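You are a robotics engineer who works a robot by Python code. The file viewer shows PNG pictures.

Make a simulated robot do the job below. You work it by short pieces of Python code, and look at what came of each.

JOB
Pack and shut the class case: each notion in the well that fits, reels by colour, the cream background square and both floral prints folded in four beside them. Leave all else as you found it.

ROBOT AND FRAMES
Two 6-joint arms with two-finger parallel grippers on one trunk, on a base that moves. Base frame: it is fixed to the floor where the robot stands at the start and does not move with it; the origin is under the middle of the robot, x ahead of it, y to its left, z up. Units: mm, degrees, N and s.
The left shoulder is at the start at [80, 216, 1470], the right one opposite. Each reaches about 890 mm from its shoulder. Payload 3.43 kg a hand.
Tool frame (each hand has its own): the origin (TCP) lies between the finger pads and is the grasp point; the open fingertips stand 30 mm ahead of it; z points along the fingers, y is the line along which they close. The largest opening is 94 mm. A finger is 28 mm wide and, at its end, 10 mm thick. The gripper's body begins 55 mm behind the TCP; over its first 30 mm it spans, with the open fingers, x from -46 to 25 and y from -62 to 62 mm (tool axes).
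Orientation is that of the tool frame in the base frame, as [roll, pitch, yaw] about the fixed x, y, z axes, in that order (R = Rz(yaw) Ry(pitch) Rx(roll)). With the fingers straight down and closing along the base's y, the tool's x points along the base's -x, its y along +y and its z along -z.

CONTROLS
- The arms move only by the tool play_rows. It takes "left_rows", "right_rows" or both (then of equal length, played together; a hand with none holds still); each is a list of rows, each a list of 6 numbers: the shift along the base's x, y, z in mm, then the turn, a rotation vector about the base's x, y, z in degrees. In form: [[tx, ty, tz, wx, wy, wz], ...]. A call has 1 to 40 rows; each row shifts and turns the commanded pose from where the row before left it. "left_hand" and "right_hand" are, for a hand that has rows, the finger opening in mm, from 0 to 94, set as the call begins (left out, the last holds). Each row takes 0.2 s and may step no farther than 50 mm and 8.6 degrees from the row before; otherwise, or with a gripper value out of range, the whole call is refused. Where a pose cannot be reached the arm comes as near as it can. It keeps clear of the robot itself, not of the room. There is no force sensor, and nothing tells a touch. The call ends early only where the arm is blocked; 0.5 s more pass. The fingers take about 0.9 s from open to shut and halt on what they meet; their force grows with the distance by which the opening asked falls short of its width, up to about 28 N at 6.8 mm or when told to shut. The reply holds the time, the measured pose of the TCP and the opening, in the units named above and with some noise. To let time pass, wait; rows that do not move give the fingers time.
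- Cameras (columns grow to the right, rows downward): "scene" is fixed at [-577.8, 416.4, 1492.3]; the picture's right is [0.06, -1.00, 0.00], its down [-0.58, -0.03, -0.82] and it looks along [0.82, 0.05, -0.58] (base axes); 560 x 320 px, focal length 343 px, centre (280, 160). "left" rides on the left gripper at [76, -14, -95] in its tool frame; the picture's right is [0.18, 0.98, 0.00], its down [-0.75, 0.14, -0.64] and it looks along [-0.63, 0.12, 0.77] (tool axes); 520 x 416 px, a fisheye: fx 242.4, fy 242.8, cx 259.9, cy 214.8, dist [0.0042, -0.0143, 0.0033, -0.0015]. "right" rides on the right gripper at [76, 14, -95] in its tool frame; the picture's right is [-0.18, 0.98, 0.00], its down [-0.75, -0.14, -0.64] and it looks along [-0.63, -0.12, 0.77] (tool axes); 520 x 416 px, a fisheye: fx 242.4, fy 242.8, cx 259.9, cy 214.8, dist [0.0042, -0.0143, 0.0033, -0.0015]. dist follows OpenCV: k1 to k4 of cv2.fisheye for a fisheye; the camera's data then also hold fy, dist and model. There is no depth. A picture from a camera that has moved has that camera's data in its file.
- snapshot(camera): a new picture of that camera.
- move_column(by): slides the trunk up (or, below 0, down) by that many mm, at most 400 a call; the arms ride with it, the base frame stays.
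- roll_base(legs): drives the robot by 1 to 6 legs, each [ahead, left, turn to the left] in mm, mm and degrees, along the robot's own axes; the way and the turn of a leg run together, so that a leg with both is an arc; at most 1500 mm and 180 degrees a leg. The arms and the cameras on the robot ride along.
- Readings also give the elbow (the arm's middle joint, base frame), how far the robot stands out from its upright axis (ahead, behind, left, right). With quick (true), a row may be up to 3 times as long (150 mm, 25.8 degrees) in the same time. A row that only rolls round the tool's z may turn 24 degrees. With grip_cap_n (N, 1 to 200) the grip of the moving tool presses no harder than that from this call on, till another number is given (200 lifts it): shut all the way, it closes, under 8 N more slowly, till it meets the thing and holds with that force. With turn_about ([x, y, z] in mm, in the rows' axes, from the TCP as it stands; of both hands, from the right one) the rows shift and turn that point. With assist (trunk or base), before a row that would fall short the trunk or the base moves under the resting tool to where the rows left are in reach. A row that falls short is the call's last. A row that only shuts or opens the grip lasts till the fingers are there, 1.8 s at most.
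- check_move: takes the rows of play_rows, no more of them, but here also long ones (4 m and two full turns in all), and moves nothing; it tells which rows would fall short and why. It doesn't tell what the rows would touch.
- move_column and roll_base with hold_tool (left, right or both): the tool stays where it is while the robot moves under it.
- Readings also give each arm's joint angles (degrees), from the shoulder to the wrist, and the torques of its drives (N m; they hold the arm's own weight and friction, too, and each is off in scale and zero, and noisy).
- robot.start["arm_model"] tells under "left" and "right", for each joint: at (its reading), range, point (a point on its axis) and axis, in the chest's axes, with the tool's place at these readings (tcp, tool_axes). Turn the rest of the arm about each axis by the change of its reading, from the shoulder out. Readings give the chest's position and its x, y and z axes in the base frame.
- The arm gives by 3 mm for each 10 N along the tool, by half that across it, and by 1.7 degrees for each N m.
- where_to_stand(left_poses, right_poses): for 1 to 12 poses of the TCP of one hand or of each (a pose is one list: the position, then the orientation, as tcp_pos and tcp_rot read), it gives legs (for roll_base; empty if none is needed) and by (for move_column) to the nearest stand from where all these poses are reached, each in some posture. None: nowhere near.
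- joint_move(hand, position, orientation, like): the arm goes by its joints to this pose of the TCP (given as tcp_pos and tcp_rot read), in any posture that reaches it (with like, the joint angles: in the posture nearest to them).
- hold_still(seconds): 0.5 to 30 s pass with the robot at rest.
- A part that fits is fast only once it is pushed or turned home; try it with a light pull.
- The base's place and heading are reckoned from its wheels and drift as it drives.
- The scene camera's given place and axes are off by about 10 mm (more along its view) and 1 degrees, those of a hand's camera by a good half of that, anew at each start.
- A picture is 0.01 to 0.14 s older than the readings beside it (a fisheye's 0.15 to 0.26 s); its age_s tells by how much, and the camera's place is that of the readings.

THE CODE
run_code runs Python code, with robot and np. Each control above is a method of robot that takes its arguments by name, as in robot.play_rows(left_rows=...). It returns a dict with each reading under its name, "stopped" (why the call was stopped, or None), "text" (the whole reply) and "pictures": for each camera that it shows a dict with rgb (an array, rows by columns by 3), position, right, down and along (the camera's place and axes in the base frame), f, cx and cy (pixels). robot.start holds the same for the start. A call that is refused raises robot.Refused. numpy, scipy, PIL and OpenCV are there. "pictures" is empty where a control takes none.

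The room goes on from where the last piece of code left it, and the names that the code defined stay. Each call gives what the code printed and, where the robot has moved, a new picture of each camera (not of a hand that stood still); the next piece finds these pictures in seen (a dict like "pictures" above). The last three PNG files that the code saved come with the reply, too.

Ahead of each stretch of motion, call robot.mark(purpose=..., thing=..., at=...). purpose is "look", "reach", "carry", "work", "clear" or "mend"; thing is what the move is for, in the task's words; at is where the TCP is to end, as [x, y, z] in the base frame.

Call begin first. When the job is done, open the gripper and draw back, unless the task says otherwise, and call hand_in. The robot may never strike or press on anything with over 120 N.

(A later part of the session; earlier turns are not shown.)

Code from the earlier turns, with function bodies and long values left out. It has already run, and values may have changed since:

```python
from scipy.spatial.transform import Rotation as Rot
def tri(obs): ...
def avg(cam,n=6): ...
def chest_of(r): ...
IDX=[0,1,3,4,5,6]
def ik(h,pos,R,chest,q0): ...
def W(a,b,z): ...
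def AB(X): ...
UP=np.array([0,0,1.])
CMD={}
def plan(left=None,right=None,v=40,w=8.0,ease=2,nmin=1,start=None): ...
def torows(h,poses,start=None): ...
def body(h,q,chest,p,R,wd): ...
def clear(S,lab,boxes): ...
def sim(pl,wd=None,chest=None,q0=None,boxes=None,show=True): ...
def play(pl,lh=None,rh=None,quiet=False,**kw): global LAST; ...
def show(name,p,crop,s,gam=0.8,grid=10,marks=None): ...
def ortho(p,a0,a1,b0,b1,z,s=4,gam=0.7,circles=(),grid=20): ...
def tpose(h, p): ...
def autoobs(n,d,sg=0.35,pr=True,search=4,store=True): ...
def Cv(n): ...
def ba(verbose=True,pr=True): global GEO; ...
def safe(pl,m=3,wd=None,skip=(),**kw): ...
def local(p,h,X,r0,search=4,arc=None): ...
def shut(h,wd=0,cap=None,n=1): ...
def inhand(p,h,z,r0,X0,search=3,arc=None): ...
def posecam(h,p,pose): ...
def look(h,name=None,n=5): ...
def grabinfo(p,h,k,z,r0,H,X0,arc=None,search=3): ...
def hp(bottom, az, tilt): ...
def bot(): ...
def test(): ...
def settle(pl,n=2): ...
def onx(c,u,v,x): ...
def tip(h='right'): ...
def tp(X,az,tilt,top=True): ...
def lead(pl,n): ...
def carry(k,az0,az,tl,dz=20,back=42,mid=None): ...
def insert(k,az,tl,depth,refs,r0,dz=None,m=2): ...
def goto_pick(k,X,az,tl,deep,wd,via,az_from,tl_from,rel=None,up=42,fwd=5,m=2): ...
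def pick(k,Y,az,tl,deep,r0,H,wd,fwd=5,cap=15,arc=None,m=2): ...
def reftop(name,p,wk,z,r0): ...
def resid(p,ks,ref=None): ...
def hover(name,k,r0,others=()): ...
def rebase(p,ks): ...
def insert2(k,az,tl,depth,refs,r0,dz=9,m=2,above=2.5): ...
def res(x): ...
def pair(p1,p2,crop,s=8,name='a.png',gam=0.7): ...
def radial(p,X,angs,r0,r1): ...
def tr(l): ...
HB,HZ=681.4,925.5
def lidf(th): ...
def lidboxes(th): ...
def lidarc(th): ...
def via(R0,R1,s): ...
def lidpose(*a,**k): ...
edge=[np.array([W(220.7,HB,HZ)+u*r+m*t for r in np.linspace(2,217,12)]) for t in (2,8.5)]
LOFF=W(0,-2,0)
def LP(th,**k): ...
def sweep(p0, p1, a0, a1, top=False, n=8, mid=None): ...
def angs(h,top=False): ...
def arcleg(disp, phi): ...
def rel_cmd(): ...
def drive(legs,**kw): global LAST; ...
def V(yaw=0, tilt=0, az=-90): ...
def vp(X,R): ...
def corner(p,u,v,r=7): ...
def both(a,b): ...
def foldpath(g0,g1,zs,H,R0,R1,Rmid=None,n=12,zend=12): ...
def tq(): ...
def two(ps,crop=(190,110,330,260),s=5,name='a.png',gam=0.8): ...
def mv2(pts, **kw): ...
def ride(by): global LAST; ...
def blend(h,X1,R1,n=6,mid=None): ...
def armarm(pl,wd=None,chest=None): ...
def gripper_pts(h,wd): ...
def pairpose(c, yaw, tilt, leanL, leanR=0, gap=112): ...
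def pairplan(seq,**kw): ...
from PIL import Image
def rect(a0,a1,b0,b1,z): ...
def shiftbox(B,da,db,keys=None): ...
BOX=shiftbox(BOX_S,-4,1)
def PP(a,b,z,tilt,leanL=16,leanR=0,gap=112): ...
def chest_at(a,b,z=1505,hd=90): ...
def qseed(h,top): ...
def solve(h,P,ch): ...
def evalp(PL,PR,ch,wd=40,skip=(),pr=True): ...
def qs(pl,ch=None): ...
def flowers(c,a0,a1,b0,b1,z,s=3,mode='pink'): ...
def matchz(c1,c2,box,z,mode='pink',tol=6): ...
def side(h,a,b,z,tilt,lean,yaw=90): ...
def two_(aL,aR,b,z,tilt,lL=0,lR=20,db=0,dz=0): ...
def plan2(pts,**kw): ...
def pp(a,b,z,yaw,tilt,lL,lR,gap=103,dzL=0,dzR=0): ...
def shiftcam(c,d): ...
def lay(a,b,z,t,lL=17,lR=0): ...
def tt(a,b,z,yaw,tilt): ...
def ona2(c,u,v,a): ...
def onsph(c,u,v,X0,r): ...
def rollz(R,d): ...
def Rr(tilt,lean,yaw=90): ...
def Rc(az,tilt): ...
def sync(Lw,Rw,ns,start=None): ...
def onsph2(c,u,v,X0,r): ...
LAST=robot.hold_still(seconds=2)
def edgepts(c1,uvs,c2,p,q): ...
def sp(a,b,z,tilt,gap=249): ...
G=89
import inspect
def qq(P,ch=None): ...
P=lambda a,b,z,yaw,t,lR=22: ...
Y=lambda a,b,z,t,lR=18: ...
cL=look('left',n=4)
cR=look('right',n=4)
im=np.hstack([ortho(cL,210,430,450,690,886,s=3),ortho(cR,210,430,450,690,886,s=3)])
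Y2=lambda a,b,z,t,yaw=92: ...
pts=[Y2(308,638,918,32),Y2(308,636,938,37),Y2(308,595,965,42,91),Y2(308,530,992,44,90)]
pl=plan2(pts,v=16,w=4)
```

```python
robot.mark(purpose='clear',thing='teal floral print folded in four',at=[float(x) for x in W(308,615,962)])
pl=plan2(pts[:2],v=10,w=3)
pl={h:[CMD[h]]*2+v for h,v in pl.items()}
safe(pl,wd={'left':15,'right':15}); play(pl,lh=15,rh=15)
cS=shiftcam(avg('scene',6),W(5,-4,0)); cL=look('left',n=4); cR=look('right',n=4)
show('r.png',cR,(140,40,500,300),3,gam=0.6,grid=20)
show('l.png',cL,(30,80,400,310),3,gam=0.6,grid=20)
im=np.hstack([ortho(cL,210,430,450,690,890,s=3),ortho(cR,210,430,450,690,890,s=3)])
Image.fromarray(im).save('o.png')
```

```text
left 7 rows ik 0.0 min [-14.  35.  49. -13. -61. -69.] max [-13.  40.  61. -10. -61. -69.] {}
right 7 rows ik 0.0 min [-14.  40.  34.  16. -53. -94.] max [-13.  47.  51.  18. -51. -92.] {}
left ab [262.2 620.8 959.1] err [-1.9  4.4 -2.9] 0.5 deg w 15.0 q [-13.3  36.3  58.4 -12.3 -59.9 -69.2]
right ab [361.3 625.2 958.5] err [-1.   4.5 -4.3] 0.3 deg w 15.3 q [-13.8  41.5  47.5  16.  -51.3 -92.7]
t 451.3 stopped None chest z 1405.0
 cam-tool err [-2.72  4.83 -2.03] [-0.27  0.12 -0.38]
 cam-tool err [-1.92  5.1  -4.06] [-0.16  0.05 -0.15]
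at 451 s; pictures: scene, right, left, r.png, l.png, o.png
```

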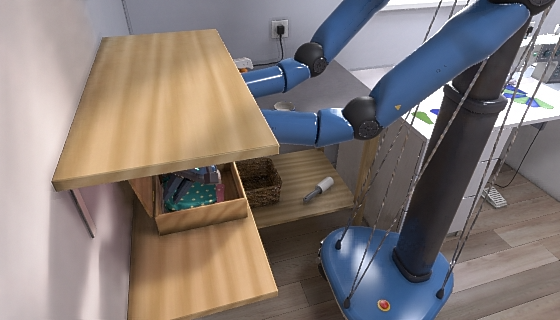

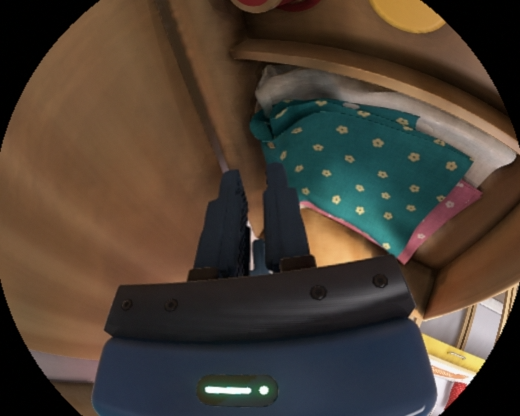

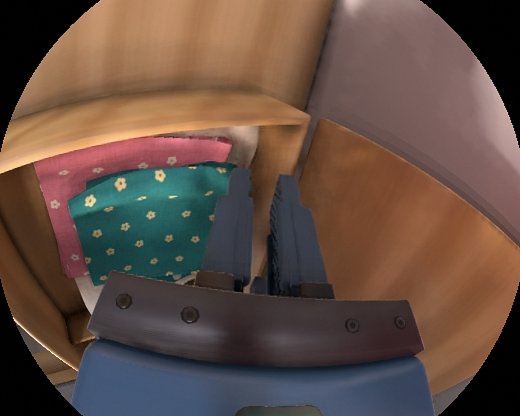

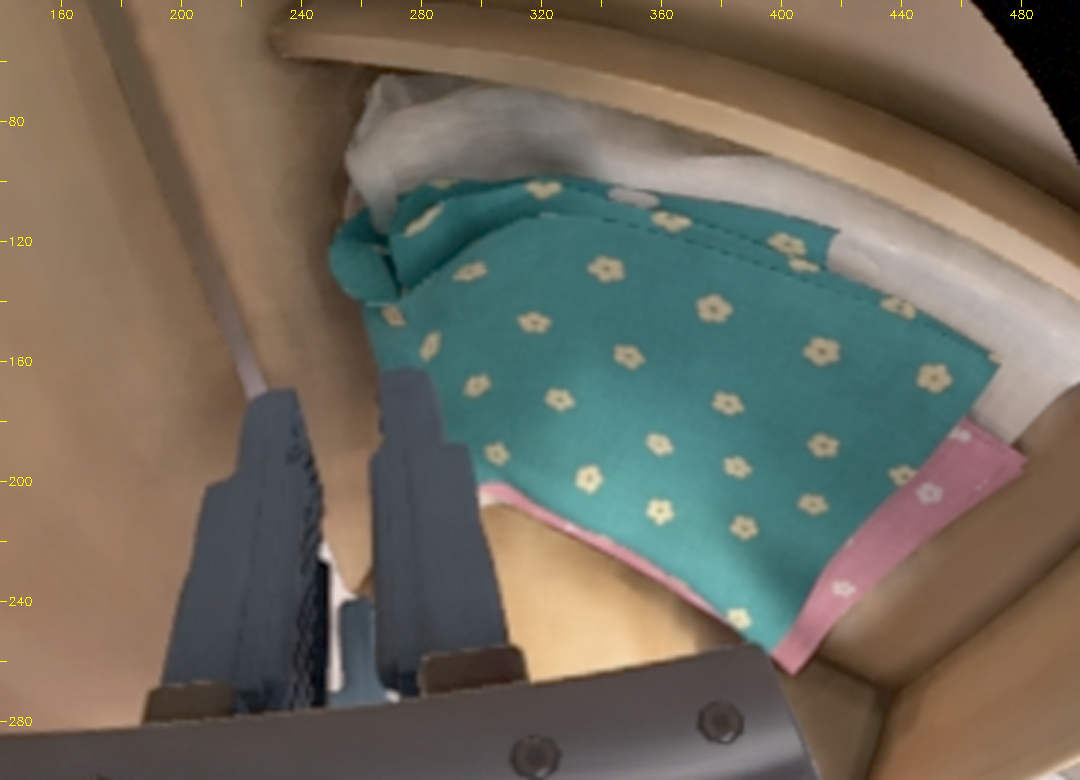

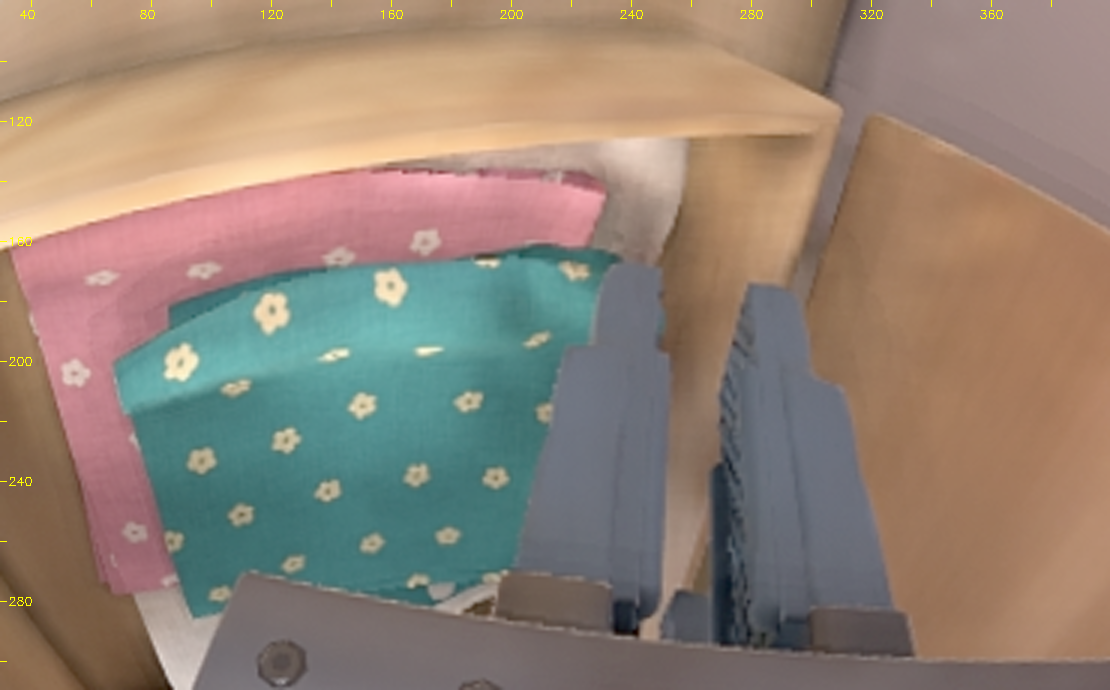

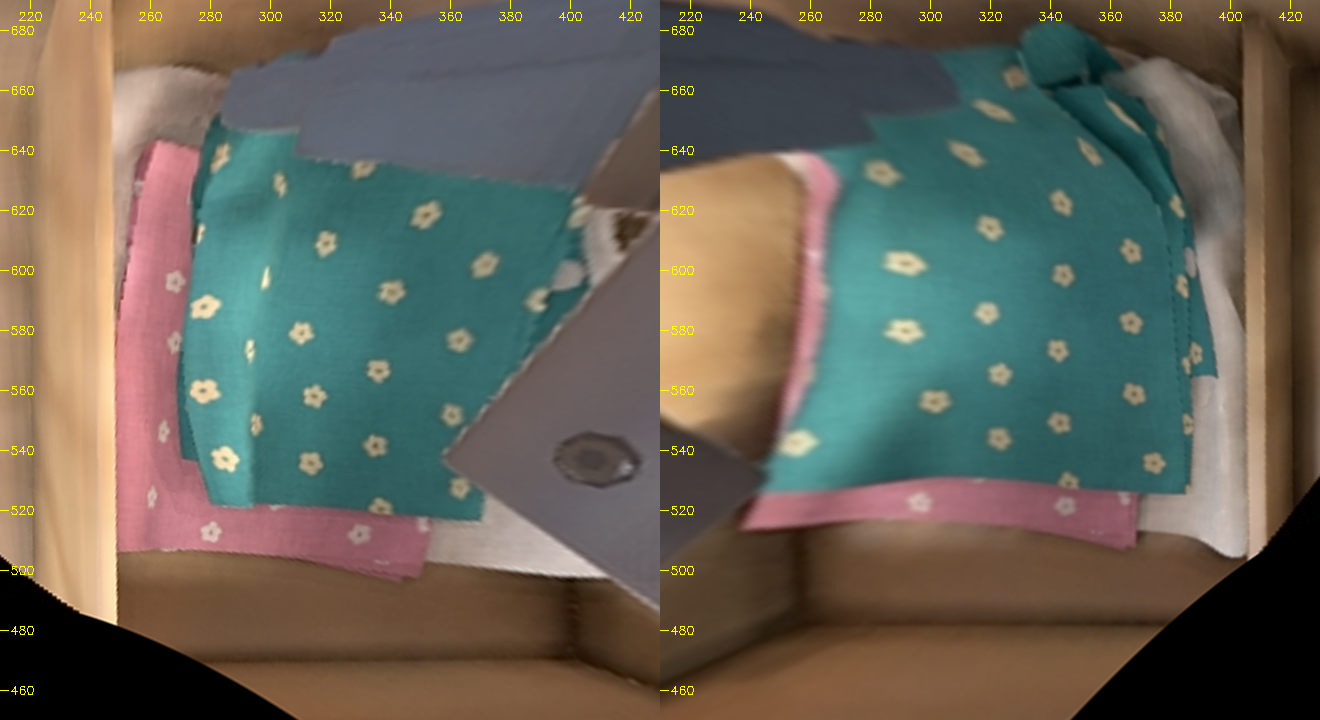

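```python
pl=plan2(pts[2:],v=20,w=4); safe(pl); play(pl)
cS=shiftcam(avg('scene',6),W(5,-4,0)); cL=look('left',n=5); cR=look('right',n=5)
show('r.png',cR,(120,0,400,200),4,gam=0.7,grid=20)
show('l.png',cL,(120,80,380,280),4,gam=0.7,grid=20)
im=np.hstack([ortho(cL,210,430,450,690,892,s=3),ortho(cR,210,430,450,690,892,s=3)])
Image.fromarray(im).save('o.png')
```

```text
left 9 rows ik 0.0 min [-18.  15.  63. -15. -72. -70.] max [-14.  34.  99. -13. -61. -69.] {}
right 9 rows ik 0.0 min [-17.  18.  53.   8. -66. -92.] max [-14.  39.  94.  15. -54. -83.] {}
left ab [ 261.3  513.7 1010.1] err [-2.2  4.5 -3.5] 0.5 deg w 15.0 q [-17.1  16.1  97.4 -13.9 -72.  -70.8]
right ab [ 360.1  514.8 1010.9] err [-1.6  4.6 -3.6] 0.2 deg w 15.3 q [-17.5  18.2  92.9   8.6 -64.9 -83. ]
t 453.6 stopped None chest z 1405.0
 cam-tool err [-2.93  4.41 -3.46] [-0.46 -0.37 -0.29]
 cam-tool err [-1.84  4.2  -3.63] [-0.09  0.23 -0.02]
at 454 s; pictures: scene, right, left, r.png, l.png, o.png
```

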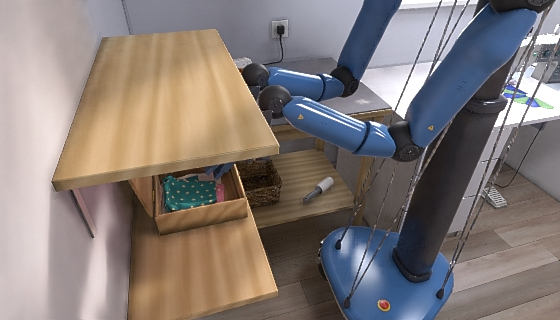

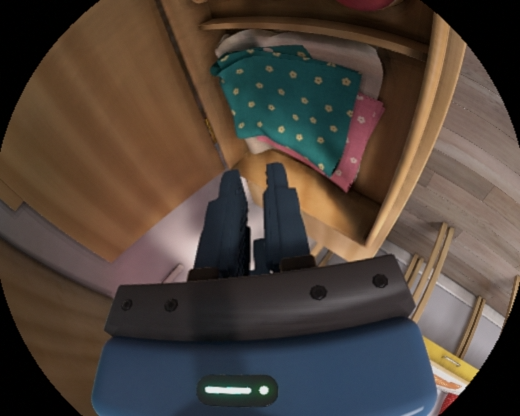

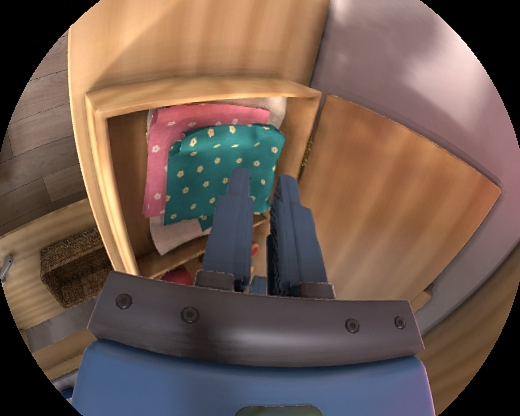

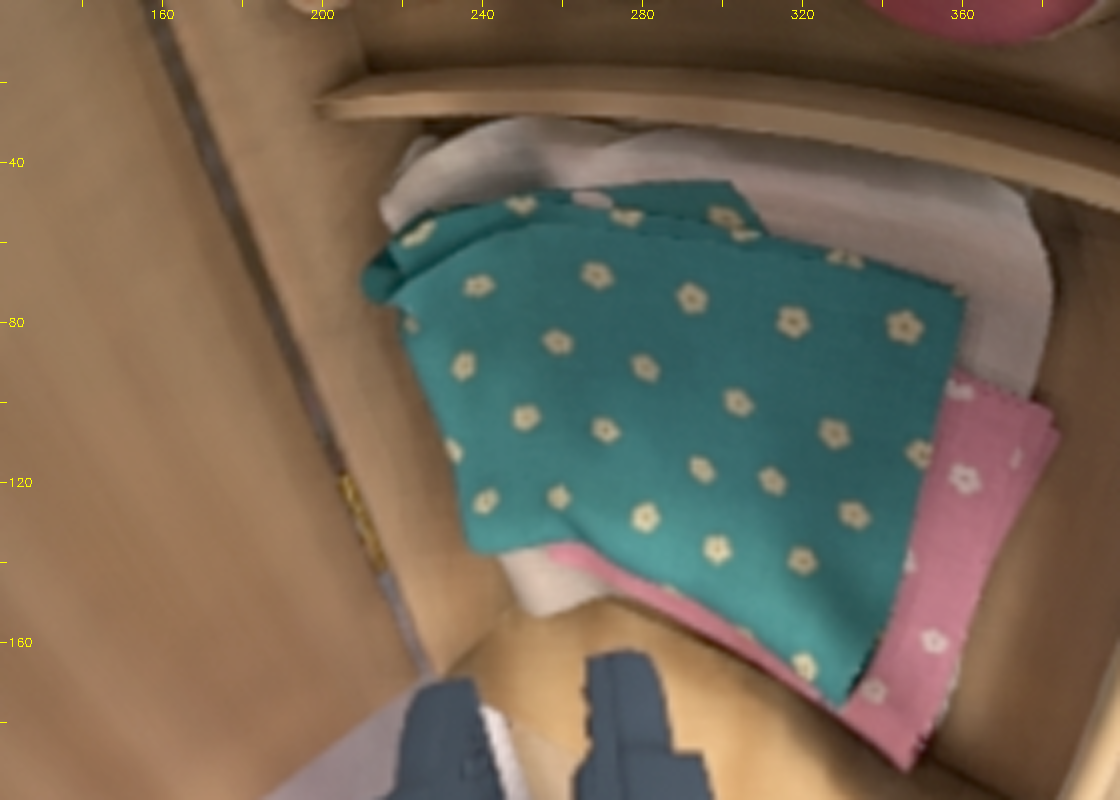

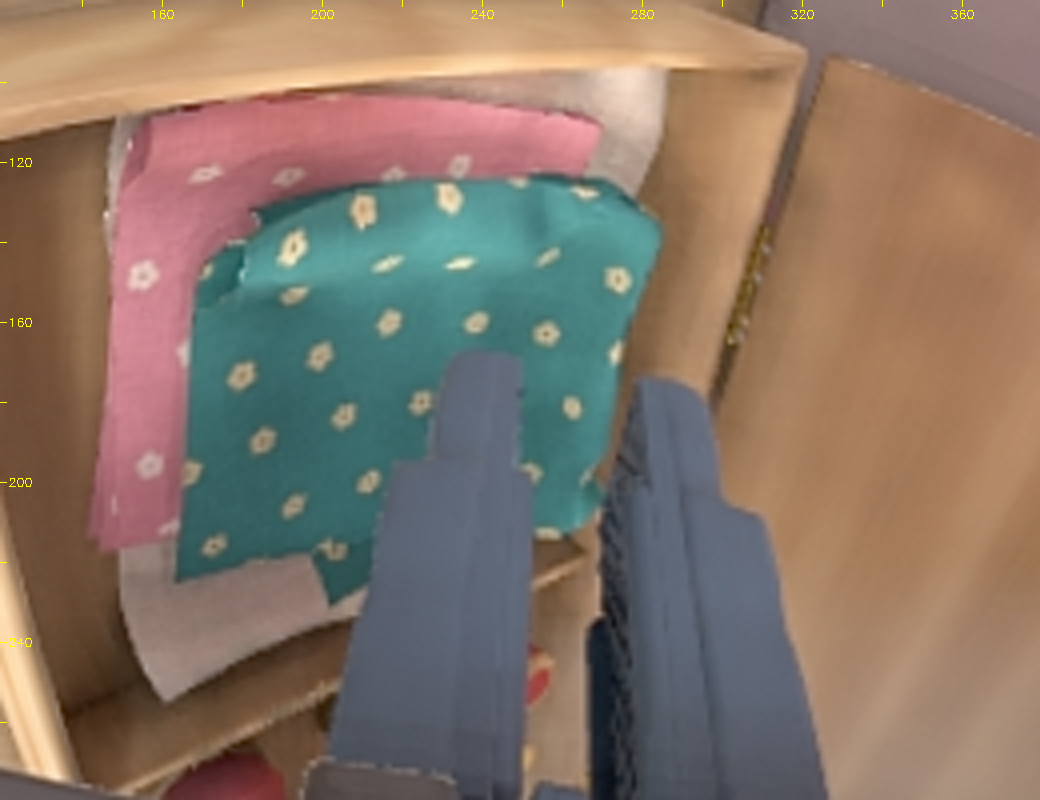

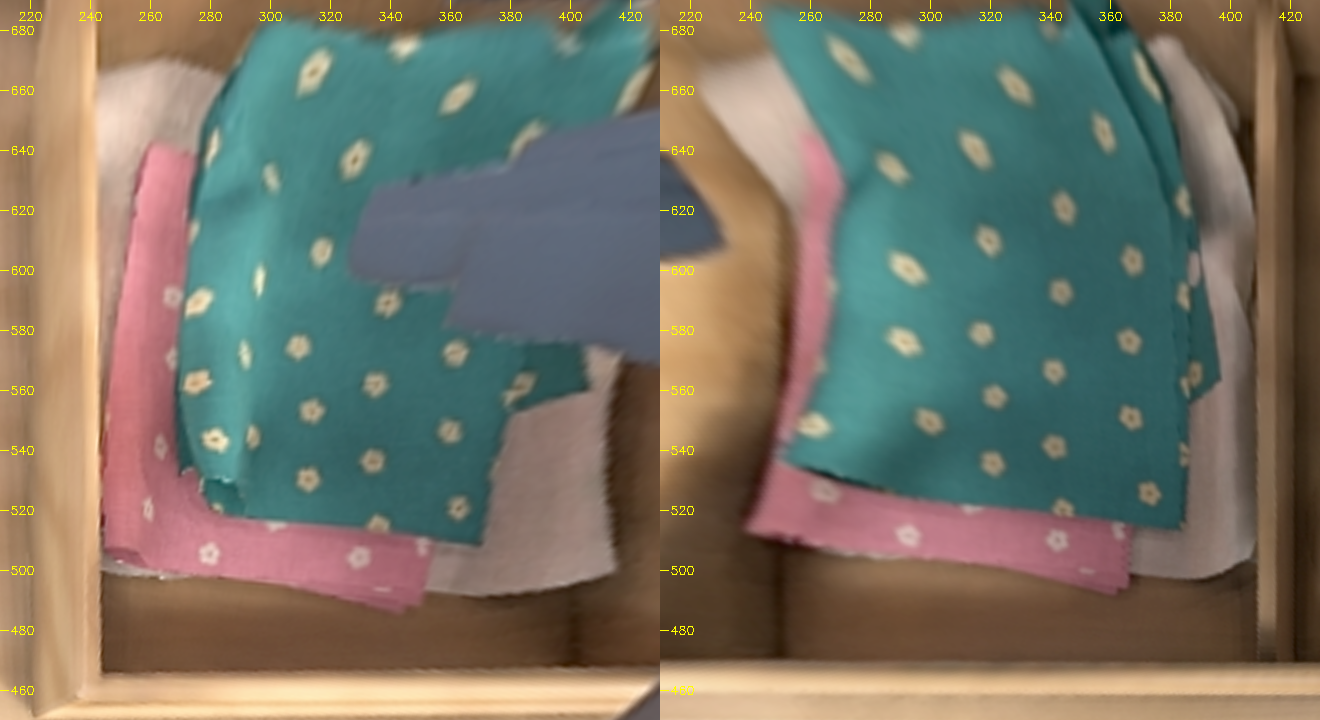

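```python
prs={'fl back-left':((274,149),(241,125)),'fl back-mid':((274,168),(233,112)),'fl back-right':((266.5,199),(222,80.5)),'corner back-left':((284,137),(237,136)),'loop':((270,203),(211,70)),'hem corner':((163.5,225),(361,72)),'low corner':((202,230.5),(302,45)),'mid flower':((216.5,160),(295,117)),'tube end':((179,148),(330,175)),'rim back-left':((320.5,92),(228,168)),'pink corner':((143,216),(384,108))}
for k,(l,r) in prs.items():
    X,e=tri([(cL,*l),(cR,*r)]); print(k,AB(X).round(),e)
show('s.png',cS,(145,150,255,240),9,gam=0.7,grid=20)
```

```text
fl back-left [299. 639. 914.] [1.0, 1.0]
fl back-mid [322. 640. 919.] [0.4, 0.4]
fl back-right [364. 636. 923.] [0.7, 0.7]
corner back-left [283. 647. 918.] [1.3, 1.3]
loop [375. 647. 923.] [1.4, 1.4]
hem corner [381. 515. 882.] [2.3, 2.3]
low corner [399. 558. 898.] [1.5, 1.5]
mid flower [313. 581. 887.] [2.0, 2.0]
tube end [277. 524. 908.] [3.2, 3.2]
rim back-left [223. 673. 932.] [1.1, 1.1]
pink corner [356. 492. 883.] [2.4, 2.4]
at 454 s; pictures: s.png
```

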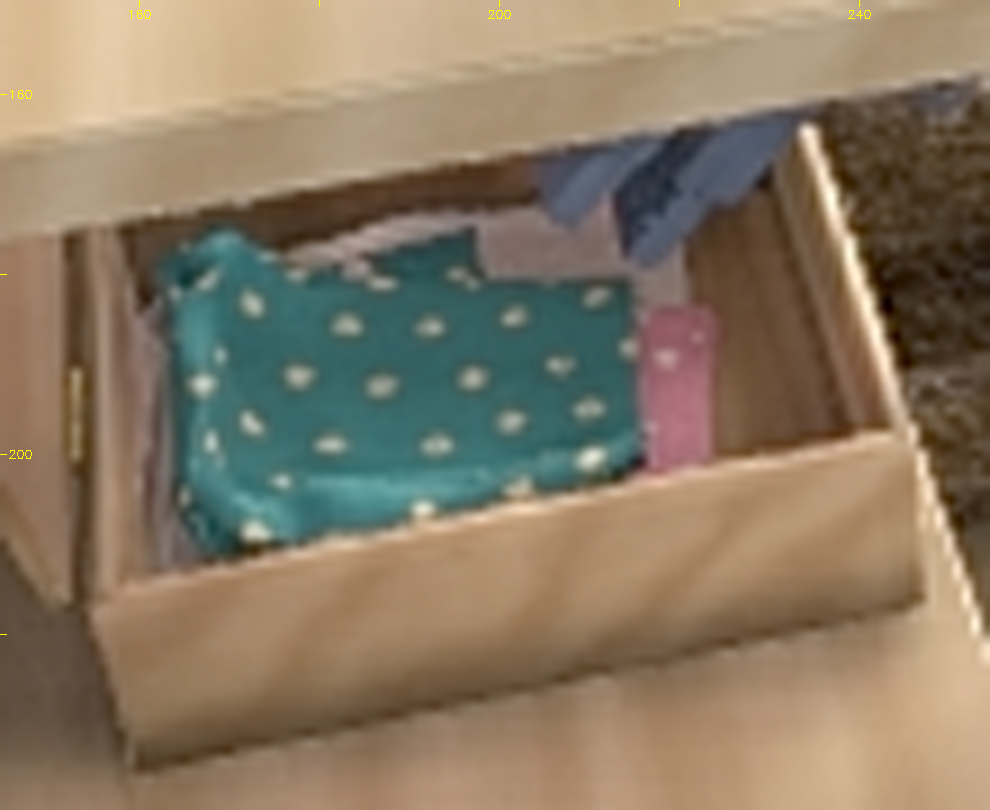

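```python
Rr=lambda a,b,z,t,l=15: side('right',a,b,z,t,l,90)
st=[Rr(351,585,950,41,17),Rr(350,612,926,38),Rr(350,632,915,37),Rr(350,647,909,36)]
pl1=plan(right=st[:2],v=18,w=4); 
pl=plan(right=st,v=12,w=4)
safe(pl,wd={'right':0}); print(min(armarm(pl))); _=sim(pl,wd={'right':0})
# surface profile from flowers
for l,r in [((256,162.5),(259,124)),((238.5,160),(281,128.5)),((262.5,181.5),(251,104)),((225,180),(271,107)),((205.5,183.5),(304,100)),((199.5,168.5),(313,120)),((180,173.5),(333,128)),((185,190),(328,108)),((212,200),(293,74)),((193,206),(318,80)),((252,197),(239,71))]:
    X,e=tri([(cL,*l),(cR,*r)]); print(AB(X).round(),e)
```

```text
right 15 rows ik 0.0 min [-17.  18.  37.   8. -65. -88.] max [-15.  45.  94.  11. -44. -83.] {}
(25, 'grip', 132, 'grip', 120)
right 15 rows ikerr 0.0 end [-15.4  45.1  36.5  10.8 -44.1 -87.6] 
   min [-17.  18.  37.   8. -65. -88.] max [-15.  45.  94.  11. -44. -83.] maxstep 6.0 
   {'lower': (37, 'grip', 14), 'upper': (33, 'ball', 3), 'cf': (55, 'grip', 6), 'cb': (18, 'grip', 14), 'div': (44, 'grip', 13), 'block': (63, 'grip', 13), 'lid0': (33, 'grip', 14), 'lid1': (46, 'grip', 14), 'lid2': (52, 'grip', 14), 'lid3': (53, 'grip', 14), 'lid4': (56, 'grip', 14), 'lid5': (62, 'grip', 14), 'lid6': (73, 'grip', 14), 'notions': (40, 'grip', 13)}
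   arm-arm 28
[310. 611. 914.] [0.6, 0.6]
[306. 590. 905.] [1.8, 1.8]
[335. 618. 917.] [4.9, 4.9]
[334. 589. 903.] [7.1, 7.1]
[339. 567. 888.] [1.9, 1.9]
[318. 559. 887.] [1.9, 1.9]
[317. 536. 886.] [2.3, 2.3]
[339. 541. 888.] [2.2, 2.2]
[365. 577. 889.] [1.2, 1.2]
[365. 551. 888.] [1.8, 1.8]
[368. 626. 907.] [1.0, 1.0]
at 454 s; pictures: none, as the robot has not moved
```

```python
st=[Rr(351,580,945,41,17),Rr(350,606,917,38),Rr(350,622,910,37),Rr(350,646,908,36)]
pa=plan(right=st[:2],v=20,w=4,ease=1); pb=plan(right=st[2:],v=8,w=3,ease=1,start={'right':st[1]})
pl={'right':pa['right']+pb['right']}
safe(pl,wd={'right':0}); print(len(pl['right']))
robot.mark(purpose='work',thing='teal floral print: smooth its fold flat',at=[float(x) for x in st[-1][0]])
play(pl,rh=0)
cS=shiftcam(avg('scene',6),W(5,-4,0)); cL=look('left',n=5); cR=look('right',n=5)
show('r.png',cR,(140,40,500,300),3,gam=0.6,grid=20)
show('l.png',cL,(120,80,380,280),4,gam=0.7,grid=20)
im=np.hstack([ortho(cL,210,430,450,690,890,s=3),ortho(cR,210,430,450,690,890,s=3)])
Image.fromarray(im).save('o.png')
```

```text
right 14 rows ik 0.0 min [-17.  19.  37.   8. -65. -88.] max [-15.  45.  92.  11. -44. -83.] {}
14
left ab [ 261.4  513.9 1010.3] err [-2.1  4.7 -3.3] 0.5 deg w 15.0 q [-17.1  16.1  97.3 -13.9 -72.  -70.8]
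right ab [357.3 633.3 927.4] err [-0.5  4.4 -4. ] 0.3 deg w 0.1 q [-15.5  46.3  33.2  10.9 -41.8 -87.9]
t 456.6 stopped None chest z 1405.0
 cam-tool err [-2.78  4.59 -3.34] [-0.45 -0.37 -0.27]
 cam-tool err [-1.8   2.66 -5.7 ] [ 0.31 -0.12  0.01]
at 457 s; pictures: scene, right, r.png, l.png, o.png
```

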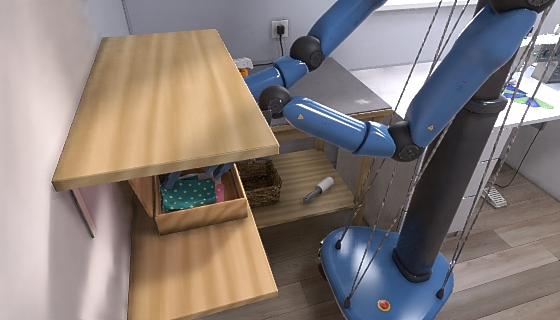

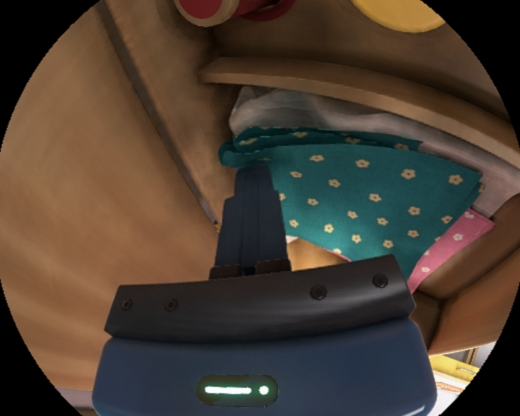

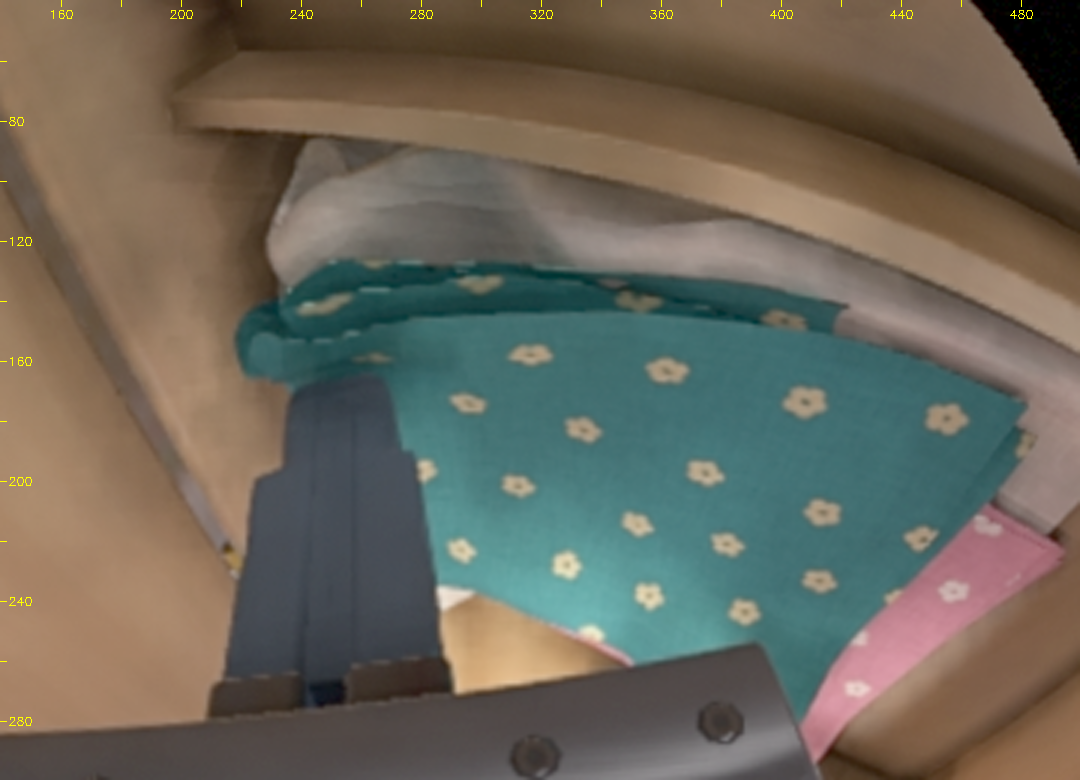

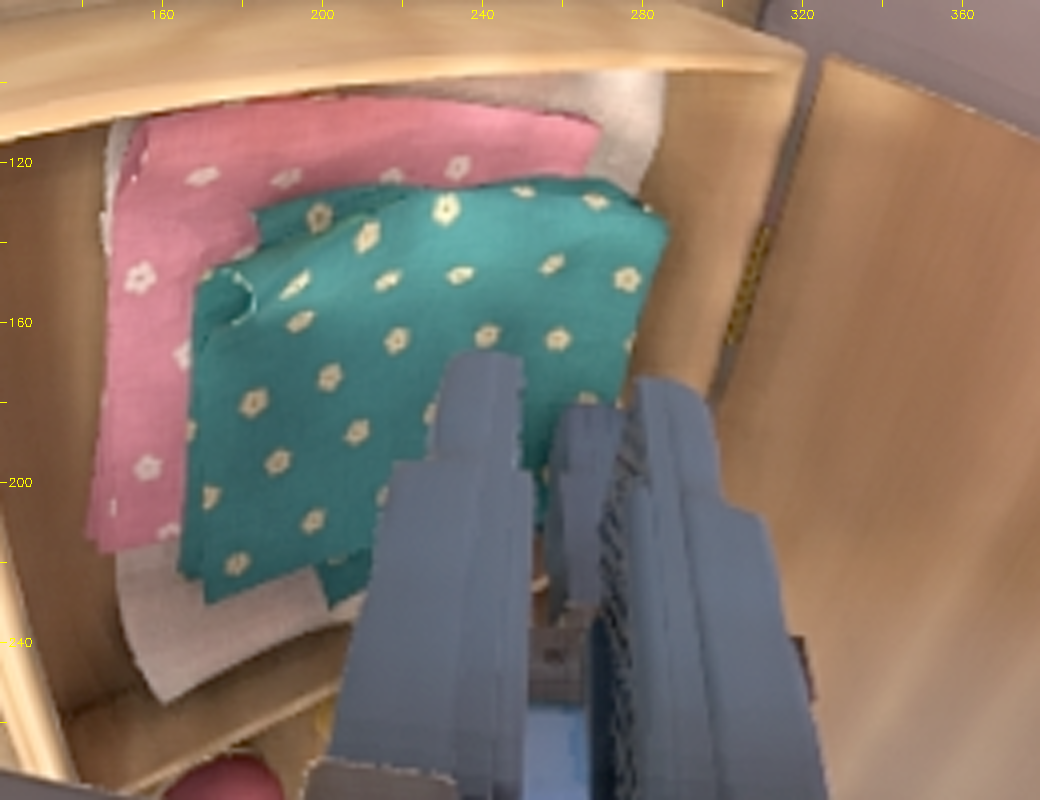

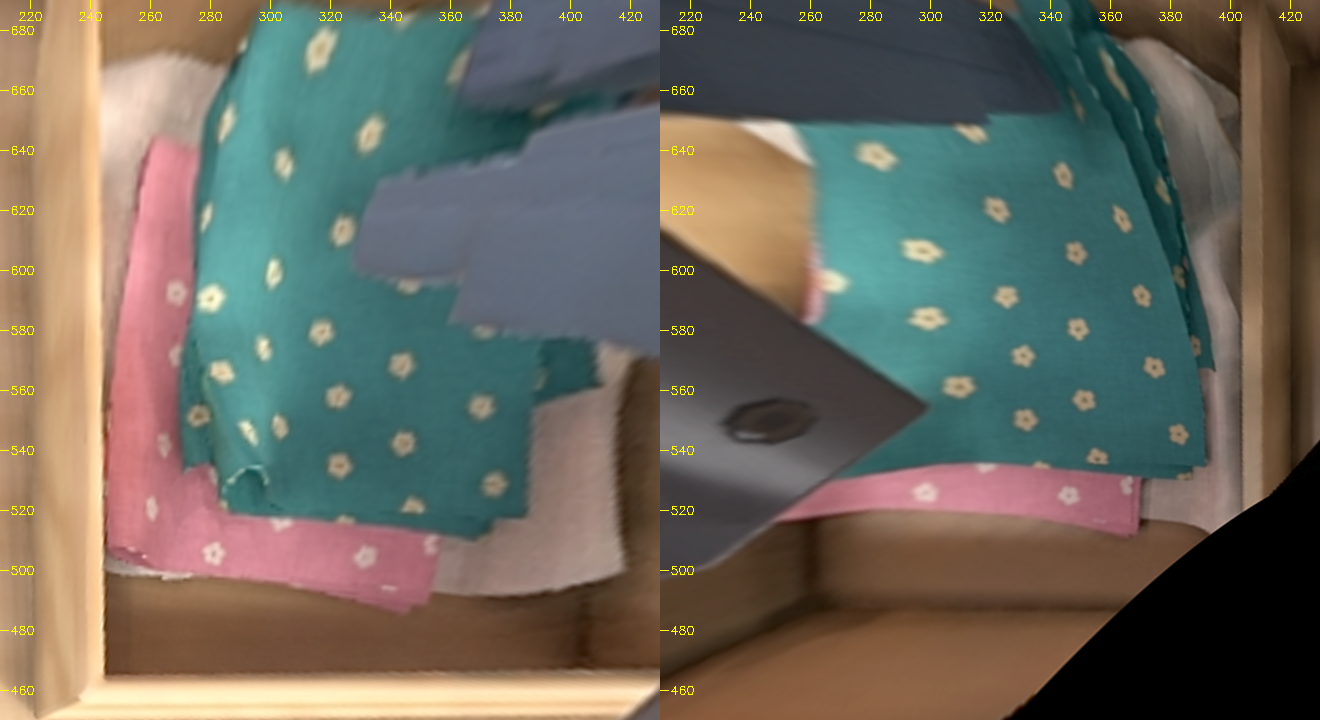

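```python
print(AB(LOFF),HB,HZ)
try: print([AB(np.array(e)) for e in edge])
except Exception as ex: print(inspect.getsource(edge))
for k,v in LAST.items():
    if k not in ('text','pictures'): print(k,v)
for th,bk in [(100,58),(100,0),(60,0),(9,0)]:
    p,R=LP(th,back=bk); print(th,bk,AB(p).round(),'z',AB(R[:,2]).round(2),'x',AB(R[:,0]).round(2),'y',AB(R[:,1]).round(2))
print('cur L',AB(CMD['left'][0]),AB(CMD['left'][1][:,2]).round(2),AB(CMD['left'][1][:,0]).round(2))
```

```text
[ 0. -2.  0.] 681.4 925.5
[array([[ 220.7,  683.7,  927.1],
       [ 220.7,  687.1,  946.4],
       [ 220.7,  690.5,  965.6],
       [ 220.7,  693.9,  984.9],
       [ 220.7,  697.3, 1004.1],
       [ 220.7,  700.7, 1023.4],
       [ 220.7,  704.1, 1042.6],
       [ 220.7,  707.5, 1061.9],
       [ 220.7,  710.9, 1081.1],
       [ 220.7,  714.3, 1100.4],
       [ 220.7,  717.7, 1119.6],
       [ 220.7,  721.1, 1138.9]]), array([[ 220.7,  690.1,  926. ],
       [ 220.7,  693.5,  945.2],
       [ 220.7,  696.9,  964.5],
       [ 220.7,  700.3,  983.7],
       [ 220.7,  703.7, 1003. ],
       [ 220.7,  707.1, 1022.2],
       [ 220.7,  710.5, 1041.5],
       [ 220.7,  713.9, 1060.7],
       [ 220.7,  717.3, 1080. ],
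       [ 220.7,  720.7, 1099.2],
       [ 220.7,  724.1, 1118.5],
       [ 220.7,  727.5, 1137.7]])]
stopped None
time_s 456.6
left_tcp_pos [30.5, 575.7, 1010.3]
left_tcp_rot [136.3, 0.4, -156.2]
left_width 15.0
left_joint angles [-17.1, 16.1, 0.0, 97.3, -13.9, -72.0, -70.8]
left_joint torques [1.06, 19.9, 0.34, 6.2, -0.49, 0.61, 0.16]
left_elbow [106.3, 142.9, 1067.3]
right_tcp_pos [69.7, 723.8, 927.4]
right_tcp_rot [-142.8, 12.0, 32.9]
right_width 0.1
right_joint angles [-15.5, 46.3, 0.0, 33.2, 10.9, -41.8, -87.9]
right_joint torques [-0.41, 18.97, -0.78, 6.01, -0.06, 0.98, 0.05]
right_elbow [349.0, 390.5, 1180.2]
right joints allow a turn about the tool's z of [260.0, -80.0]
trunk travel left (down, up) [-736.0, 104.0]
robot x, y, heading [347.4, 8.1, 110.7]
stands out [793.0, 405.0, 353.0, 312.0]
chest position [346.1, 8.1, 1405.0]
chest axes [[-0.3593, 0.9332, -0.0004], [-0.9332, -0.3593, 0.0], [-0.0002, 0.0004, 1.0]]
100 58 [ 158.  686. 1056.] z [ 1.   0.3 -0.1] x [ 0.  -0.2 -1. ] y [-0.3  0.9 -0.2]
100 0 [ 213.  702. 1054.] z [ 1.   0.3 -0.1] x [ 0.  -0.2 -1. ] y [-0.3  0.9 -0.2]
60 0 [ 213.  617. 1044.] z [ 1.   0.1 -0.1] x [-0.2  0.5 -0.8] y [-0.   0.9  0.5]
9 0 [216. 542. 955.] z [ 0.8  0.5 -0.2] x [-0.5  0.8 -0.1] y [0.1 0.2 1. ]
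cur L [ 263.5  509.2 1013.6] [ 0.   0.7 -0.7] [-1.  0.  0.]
at 457 s; pictures: none, as the robot has not moved
```

```python
cp,cRm=chest_of(LAST); fw=cRm[:,0].copy(); fw[2]=0; lf=cRm[:,1].copy(); lf[2]=0
nolid={k:v for k,v in BOX.items() if not k.startswith('lid')}
arc=[LP(100,back=58),LP(100,back=30)]+[LP(t) for t in (100,92,84,70,56,42,28,14,9)]
def trial(ahead,dz,poses,q0,wd=20):
    ch=(cp+fw*ahead+lf*ahead*0.058+UP*dz,cRm); q=np.array(q0,float); worst={}; Q=[]; em=0
    for i,(p,R) in enumerate(poses):
        for _ in range(2): q,e=ik('left',p,R,ch,q)
        em=max(em,e); Q.append(q[IDX].copy()); S,lab=body('left',q,ch,p,R,wd)
        for n,c in clear(S,lab,nolid).items():
            if n not in worst or c[0]<worst[n][0]: worst[n]=c+(i,)
    Q=np.array(Q); return round(em,1),Q.min(0).round(),Q.max(0).round(),{k:v for k,v in worst.items() if v[0]<30}
R0=arc[0][1]
app=plan(left=[(W(170,480,1030),blend(CMD['left'],arc[0],0.7)[1] if False else Rot.from_rotvec(Rot.from_matrix(R0@CMD['left'][1].T).as_rotvec()*0.7).as_matrix()@CMD['left'][1]),(W(150,590,1050),R0)],v=30,w=8)['left']
for ahead in (50,75,100,125):
    for dz in (0,-80,-120,-156):
        print(ahead,dz,trial(ahead,dz,app+arc,LAST['left_joint angles']))
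```

```text
50 0 (45.1, array([ -19.,    7.,   12.,  -14.,  -92., -171.]), array([ 19.,  56., 112.,  90., -66., -69.]), {'upper': (6, 'fore', 17), 'wall': (4, 'grip', 17), 'cf': (27, 'grip', 25), 'cl': (0, 'grip', 25)})
50 -80 (16.5, array([ -19.,   13.,   12.,  -14.,  -96., -156.]), array([ 19.,  62., 120.,  90., -70., -66.]), {'upper': (23, 'elbow', 17), 'wall': (4, 'grip', 17), 'cf': (27, 'grip', 25), 'cl': (0, 'grip', 25)})
50 -120 (4.6, array([ -19.,   13.,   12.,  -14., -100., -149.]), array([ 19.,  65., 123.,  90., -72., -60.]), {'upper': (28, 'ball', 5), 'wall': (4, 'grip', 17), 'cf': (27, 'grip', 25), 'cl': (0, 'grip', 25)})
50 -156 (0.0, array([ -19.,   15.,   27.,  -14., -106., -143.]), array([ 19.,  60., 125.,  90., -75., -54.]), {'upper': (28, 'ball', 5), 'wall': (4, 'grip', 17), 'cf': (27, 'grip', 25), 'cl': (0, 'grip', 25)})
75 0 (27.2, array([ -21.,    3.,   12.,  -15.,  -94., -170.]), array([ 20.,  55., 117.,  90., -67., -68.]), {'upper': (2, 'fore', 17), 'wall': (4, 'grip', 17), 'cf': (27, 'grip', 25), 'cl': (0, 'grip', 25)})
75 -80 (0.0, array([ -21.,    9.,   23.,  -15.,  -97., -155.]), array([ 20.,  56., 125.,  90., -71., -65.]), {'upper': (28, 'ball', 5), 'wall': (4, 'grip', 17), 'cf': (27, 'grip', 25), 'cl': (0, 'grip', 25)})
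75 -120 (0.0, array([ -21.,   10.,   39.,  -15., -101., -148.]), array([ 20.,  52., 128.,  91., -73., -58.]), {'upper': (28, 'ball', 5), 'wall': (4, 'grip', 17), 'cf': (27, 'grip', 25), 'cl': (0, 'grip', 25)})
75 -156 (0.0, array([ -21.,   11.,   46.,  -15., -107., -142.]), array([ 20.,  51., 130.,  91., -76., -53.]), {'upper': (28, 'ball', 5), 'wall': (4, 'grip', 17), 'cf': (27, 'grip', 25), 'cl': (0, 'grip', 25)})
100 0 (9.5, array([ -23.,   -1.,   12.,  -16.,  -96., -169.]), array([ 21.,  54., 121.,  90., -68., -67.]), {'upper': (-13, 'elbow', 17), 'wall': (4, 'grip', 17), 'cf': (27, 'grip', 25), 'cl': (0, 'grip', 25)})
100 -80 (0.0, array([ -23.,    5.,   44.,  -16.,  -98., -154.]), array([ 21.,  45., 129.,  91., -72., -63.]), {'upper': (28, 'ball', 5), 'wall': (4, 'grip', 17), 'cf': (27, 'grip', 25), 'cl': (0, 'grip', 25)})
100 -120 (0.0, array([ -23.,    6.,   52.,  -16., -103., -147.]), array([ 21.,  44., 132.,  91., -74., -57.]), {'upper': (28, 'ball', 5), 'wall': (4, 'grip', 17), 'cf': (27, 'grip', 25), 'cl': (0, 'grip', 25)})
100 -156 (0.0, array([ -23.,    7.,   58.,  -17., -109., -141.]), array([ 21.,  45., 134.,  91., -76., -51.]), {'upper': (28, 'ball', 5), 'wall': (4, 'grip', 17), 'cf': (27, 'grip', 25), 'cl': (0, 'grip', 25)})
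125 0 (0.0, array([ -25.,   -5.,   32.,  -17.,  -97., -168.]), array([ 22.,  44., 125.,  90., -69., -65.]), {'upper': (27, 'elbow', 19), 'wall': (4, 'grip', 17), 'cf': (27, 'grip', 25), 'cl': (0, 'grip', 25)})
125 -80 (0.0, array([ -25.,    1.,   56.,  -17.,  -99., -154.]), array([ 22.,  39., 134.,  91., -73., -62.]), {'upper': (28, 'ball', 5), 'wall': (4, 'grip', 17), 'cf': (27, 'grip', 25), 'cl': (0, 'grip', 25)})
125 -120 (0.0, array([ -25.,    2.,   62.,  -17., -104., -147.]), array([ 22.,  39., 137.,  91., -75., -56.]), {'upper': (28, 'ball', 5), 'wall': (4, 'grip', 17), 'cf': (27, 'grip', 25), 'cl': (0, 'grip', 25)})
125 -156 (0.0, array([ -25.,    4.,   67.,  -18., -111., -140.]), array([ 22.,  40., 139.,  92., -77., -50.]), {'upper': (28, 'ball', 5), 'wall': (4, 'grip', 17), 'cf': (27, 'grip', 25), 'cl': (0, 'grip', 25)})
at 457 s; pictures: none, as the robot has not moved
```

```python
def slerp(Ra,Rb,s): return Rot.from_rotvec(Rot.from_matrix(Rb@Ra.T).as_rotvec()*s).as_matrix()@Ra
Rw=[Rr(350,630,928,38),Rr(352,565,970,43),Rr(360,475,998,42),Rr(385,375,995,30,10),Rr(395,300,985,18,5)]
Lw=[(W(225,495,1030),slerp(CMD['left'][1],R0,0.35)),(W(175,485,1040),slerp(CMD['left'][1],R0,0.75)),(W(145,488,1046),R0)]
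pl=plan(left=Lw,right=Rw,v=28,w=6.5)
safe(pl); print(min(armarm(pl))); qe=sim(pl)
end={h:[pl[h][-1]] for h in pl}
print('after column'); ch1=(cp-UP*120,cRm); q1=sim(end,chest=ch1,q0=qe)
print('after drive'); d=fw*100+lf*6; ch2=(cp-UP*120+d,cRm); _=sim({h:[(v[0][0]+d,v[0][1])] for h,v in end.items()},chest=ch2,q0=q1)
```

```text
left 17 rows ik 0.0 min [-17.  14.  66. -13. -93. -80.] max [ 22.  24. 103.  87. -73. -71.] {}
right 17 rows ik 0.0 min [ -26.    1.   41.   -2. -109.  -87.] max [-16.  43. 127.  10. -46. -69.] {}
(60, 'grip', 0, 'grip', 133)
left 17 rows ikerr 0.0 end [ 21.5  24.4  66.   87.3 -92.9 -80.1] 
   min [-17.  14.  66. -13. -93. -80.] max [ 22.  24. 103.  87. -73. -71.] maxstep 8.0 
   {'upper': (22, 'ball', 6), 'cf': (69, 'grip', 2), 'cl': (57, 'grip', 0)}
right 17 rows ikerr 0.0 end [ -25.8    0.9  126.7   -2.4 -109.   -69. ] 
   min [ -26.    1.   41.   -2. -109.  -87.] max [-16.  43. 127.  10. -46. -69.] maxstep 11.0 
   {'lower': (41, 'grip', 0), 'upper': (31, 'ball', 4), 'cf': (59, 'grip', 7), 'cb': (23, 'grip', 0), 'div': (46, 'grip', 0), 'block': (64, 'grip', 0), 'lid0': (37, 'grip', 0), 'lid1': (47, 'grip', 0), 'lid2': (58, 'grip', 0), 'lid3': (58, 'grip', 0), 'lid4': (61, 'grip', 0), 'lid5': (67, 'grip', 0), 'lid6': (76, 'grip', 0), 'notions': (41, 'grip', 0)}
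   arm-arm 60
after column
left 1 rows ikerr 0.0 end [ 21.5  26.   85.2  88.5 -93.7 -59.3] 
   min [ 22.  26.  85.  88. -94. -59.] max [ 22.  26.  85.  88. -94. -59.] maxstep 0 
   {}
right 1 rows ikerr 60.4 end [ -25.8    5.7  136.3   -2.8 -115.   -69.8] 
   min [ -26.    6.  136.   -3. -115.  -70.] max [ -26.    6.  136.   -3. -115.  -70.] maxstep 0 
   {}
   arm-arm 245
after drive
left 1 rows ikerr 0.0 end [ 21.5  26.   85.2  88.5 -93.7 -59.3] 
   min [ 22.  26.  85.  88. -94. -59.] max [ 22.  26.  85.  88. -94. -59.] maxstep 0 
   {}
right 1 rows ikerr 60.4 end [ -25.8    5.7  136.3   -2.8 -115.   -69.8] 
   min [ -26.    6.  136.   -3. -115.  -70.] max [ -26.    6.  136.   -3. -115.  -70.] maxstep 0 
   {'upper': (72, 'grip', 0), 'cf': (77, 'grip', 0)}
   arm-arm 245
at 457 s; pictures: none, as the robot has not moved
```

```python
Rw=[Rr(350,630,928,38),Rr(352,565,970,43),Rr(358,475,1000,42),Rr(370,365,1008,33,10),Rr(378,268,1010,25,5)]
pl=plan(left=Lw,right=Rw,v=30,w=6.5)
safe(pl); print(min(armarm(pl))); qe=sim(pl)
end={'left':[pl['left'][-1]],'right':[(pl['right'][-1][0]-UP*120,pl['right'][-1][1])]}
print('after column'); q1=sim(end,chest=ch1,q0=qe)
print('after drive'); _=sim({h:[(v[0][0]+d,v[0][1])] for h,v in end.items()},chest=ch2,q0=q1)
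r=robot.check_move(left_rows=torows('left',pl['left']),right_rows=torows('right',pl['right'])); print(r['text'][:600])
```

```text
left 17 rows ik 0.0 min [-17.  14.  66. -13. -93. -80.] max [ 22.  24. 103.  87. -73. -71.] {}
right 17 rows ik 0.0 min [ -34.   -4.   42.   -9. -107.  -87.] max [-16.  43. 136.  10. -46. -64.] {}
(59, 'grip', 1, 'grip', 132)
left 17 rows ikerr 0.0 end [ 21.5  24.4  66.   87.3 -92.9 -80.1] 
   min [-17.  14.  66. -13. -93. -80.] max [ 22.  24. 103.  87. -73. -71.] maxstep 8.0 
   {'upper': (22, 'ball', 6), 'cf': (69, 'grip', 2), 'cl': (57, 'grip', 0)}
right 17 rows ikerr 0.0 end [ -33.9   -4.4  135.6   -8.6 -106.8  -64.3] 
   min [ -34.   -4.   42.   -9. -107.  -87.] max [-16.  43. 136.  10. -46. -64.] maxstep 12.0 
   {'lower': (41, 'grip', 0), 'upper': (32, 'ball', 4), 'cf': (60, 'grip', 3), 'cb': (24, 'grip', 0), 'div': (47, 'grip', 0), 'block': (65, 'grip', 0), 'lid0': (37, 'grip', 0), 'lid1': (47, 'grip', 0), 'lid2': (58, 'grip', 0), 'lid3': (59, 'grip', 0), 'lid4': (62, 'grip', 0), 'lid5': (67, 'grip', 0), 'lid6': (76, 'grip', 0), 'notions': (41, 'grip', 0)}
   arm-arm 59
after column
left 1 rows ikerr 0.0 end [ 21.5  26.   85.2  88.5 -93.7 -59.3] 
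   min [ 22.  26.  85.  88. -94. -59.] max [ 22.  26.  85.  88. -94. -59.] maxstep 0 
   {}
right 1 rows ikerr 0.0 end [ -33.9   -4.4  135.6   -8.6 -106.8  -64.3] 
   min [ -34.   -4.  136.   -9. -107.  -64.] max [ -34.   -4.  136.   -9. -107.  -64.] maxstep 0 
   {'table': (59, 'elbow', 0)}
   arm-arm 234
after drive
left 1 rows ikerr 0.0 end [ 21.5  26.   85.2  88.5 -93.7 -59.3] 
   min [ 22.  26.  85.  88. -94. -59.] max [ 22.  26.  85.  88. -94. -59.] maxstep 0 
   {}
right 1 rows ikerr 0.0 end [ -33.9   -4.4  135.6   -8.6 -106.8  -64.3] 
   min [ -34.   -4.  136.   -9. -107.  -64.] max [ -34.   -4.  136.   -9. -107.  -64.] maxstep 0 
   {'lower': (76, 'grip', 0), 'table': (60, 'elbow', 0)}
   arm-arm 234
every row is in reach
at 457 s; pictures: scene
```

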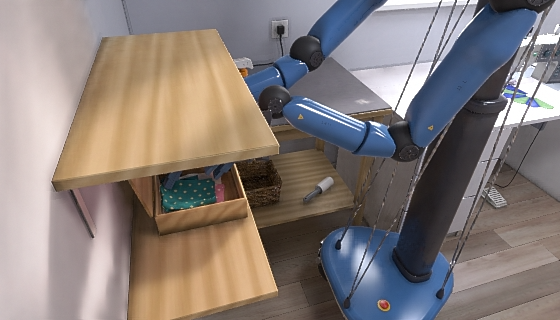

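```python
robot.mark(purpose='reach',thing='lid of the class case',at=[float(x) for x in LP(100)[0]])
play(pl,lh=24)
cS=shiftcam(avg('scene',6),W(5,-4,0)); cL=look('left',n=5); cR=look('right',n=5)
show('s.png',cS,(145,150,255,240),9,gam=0.7,grid=20)
show('l.png',cL,(0,0,520,416),2,gam=0.7,grid=20)
```

```text
left ab [ 143.1  492.7 1043.6] err [-1.9  4.7 -2.4] 0.3 deg w 24.2 q [ 21.6  25.4  64.   87.2 -92.8 -81.1]
right ab [ 380.4  258.6 1033.8] err [-0.2  3.3 -3.3] 0.3 deg w 0.1 q [ -33.8   -4.5  134.9   -8.5 -105.9  -64.4]
t 461.0 stopped None chest z 1403.4
 cam-tool err [-2.46  4.38 -2.34] [-0.02 -0.02  0.19]
 cam-tool err [-0.84  3.68 -5.44] [ 0.15 -0.06  0.11]
at 461 s; pictures: scene, right, left, s.png, l.png
```

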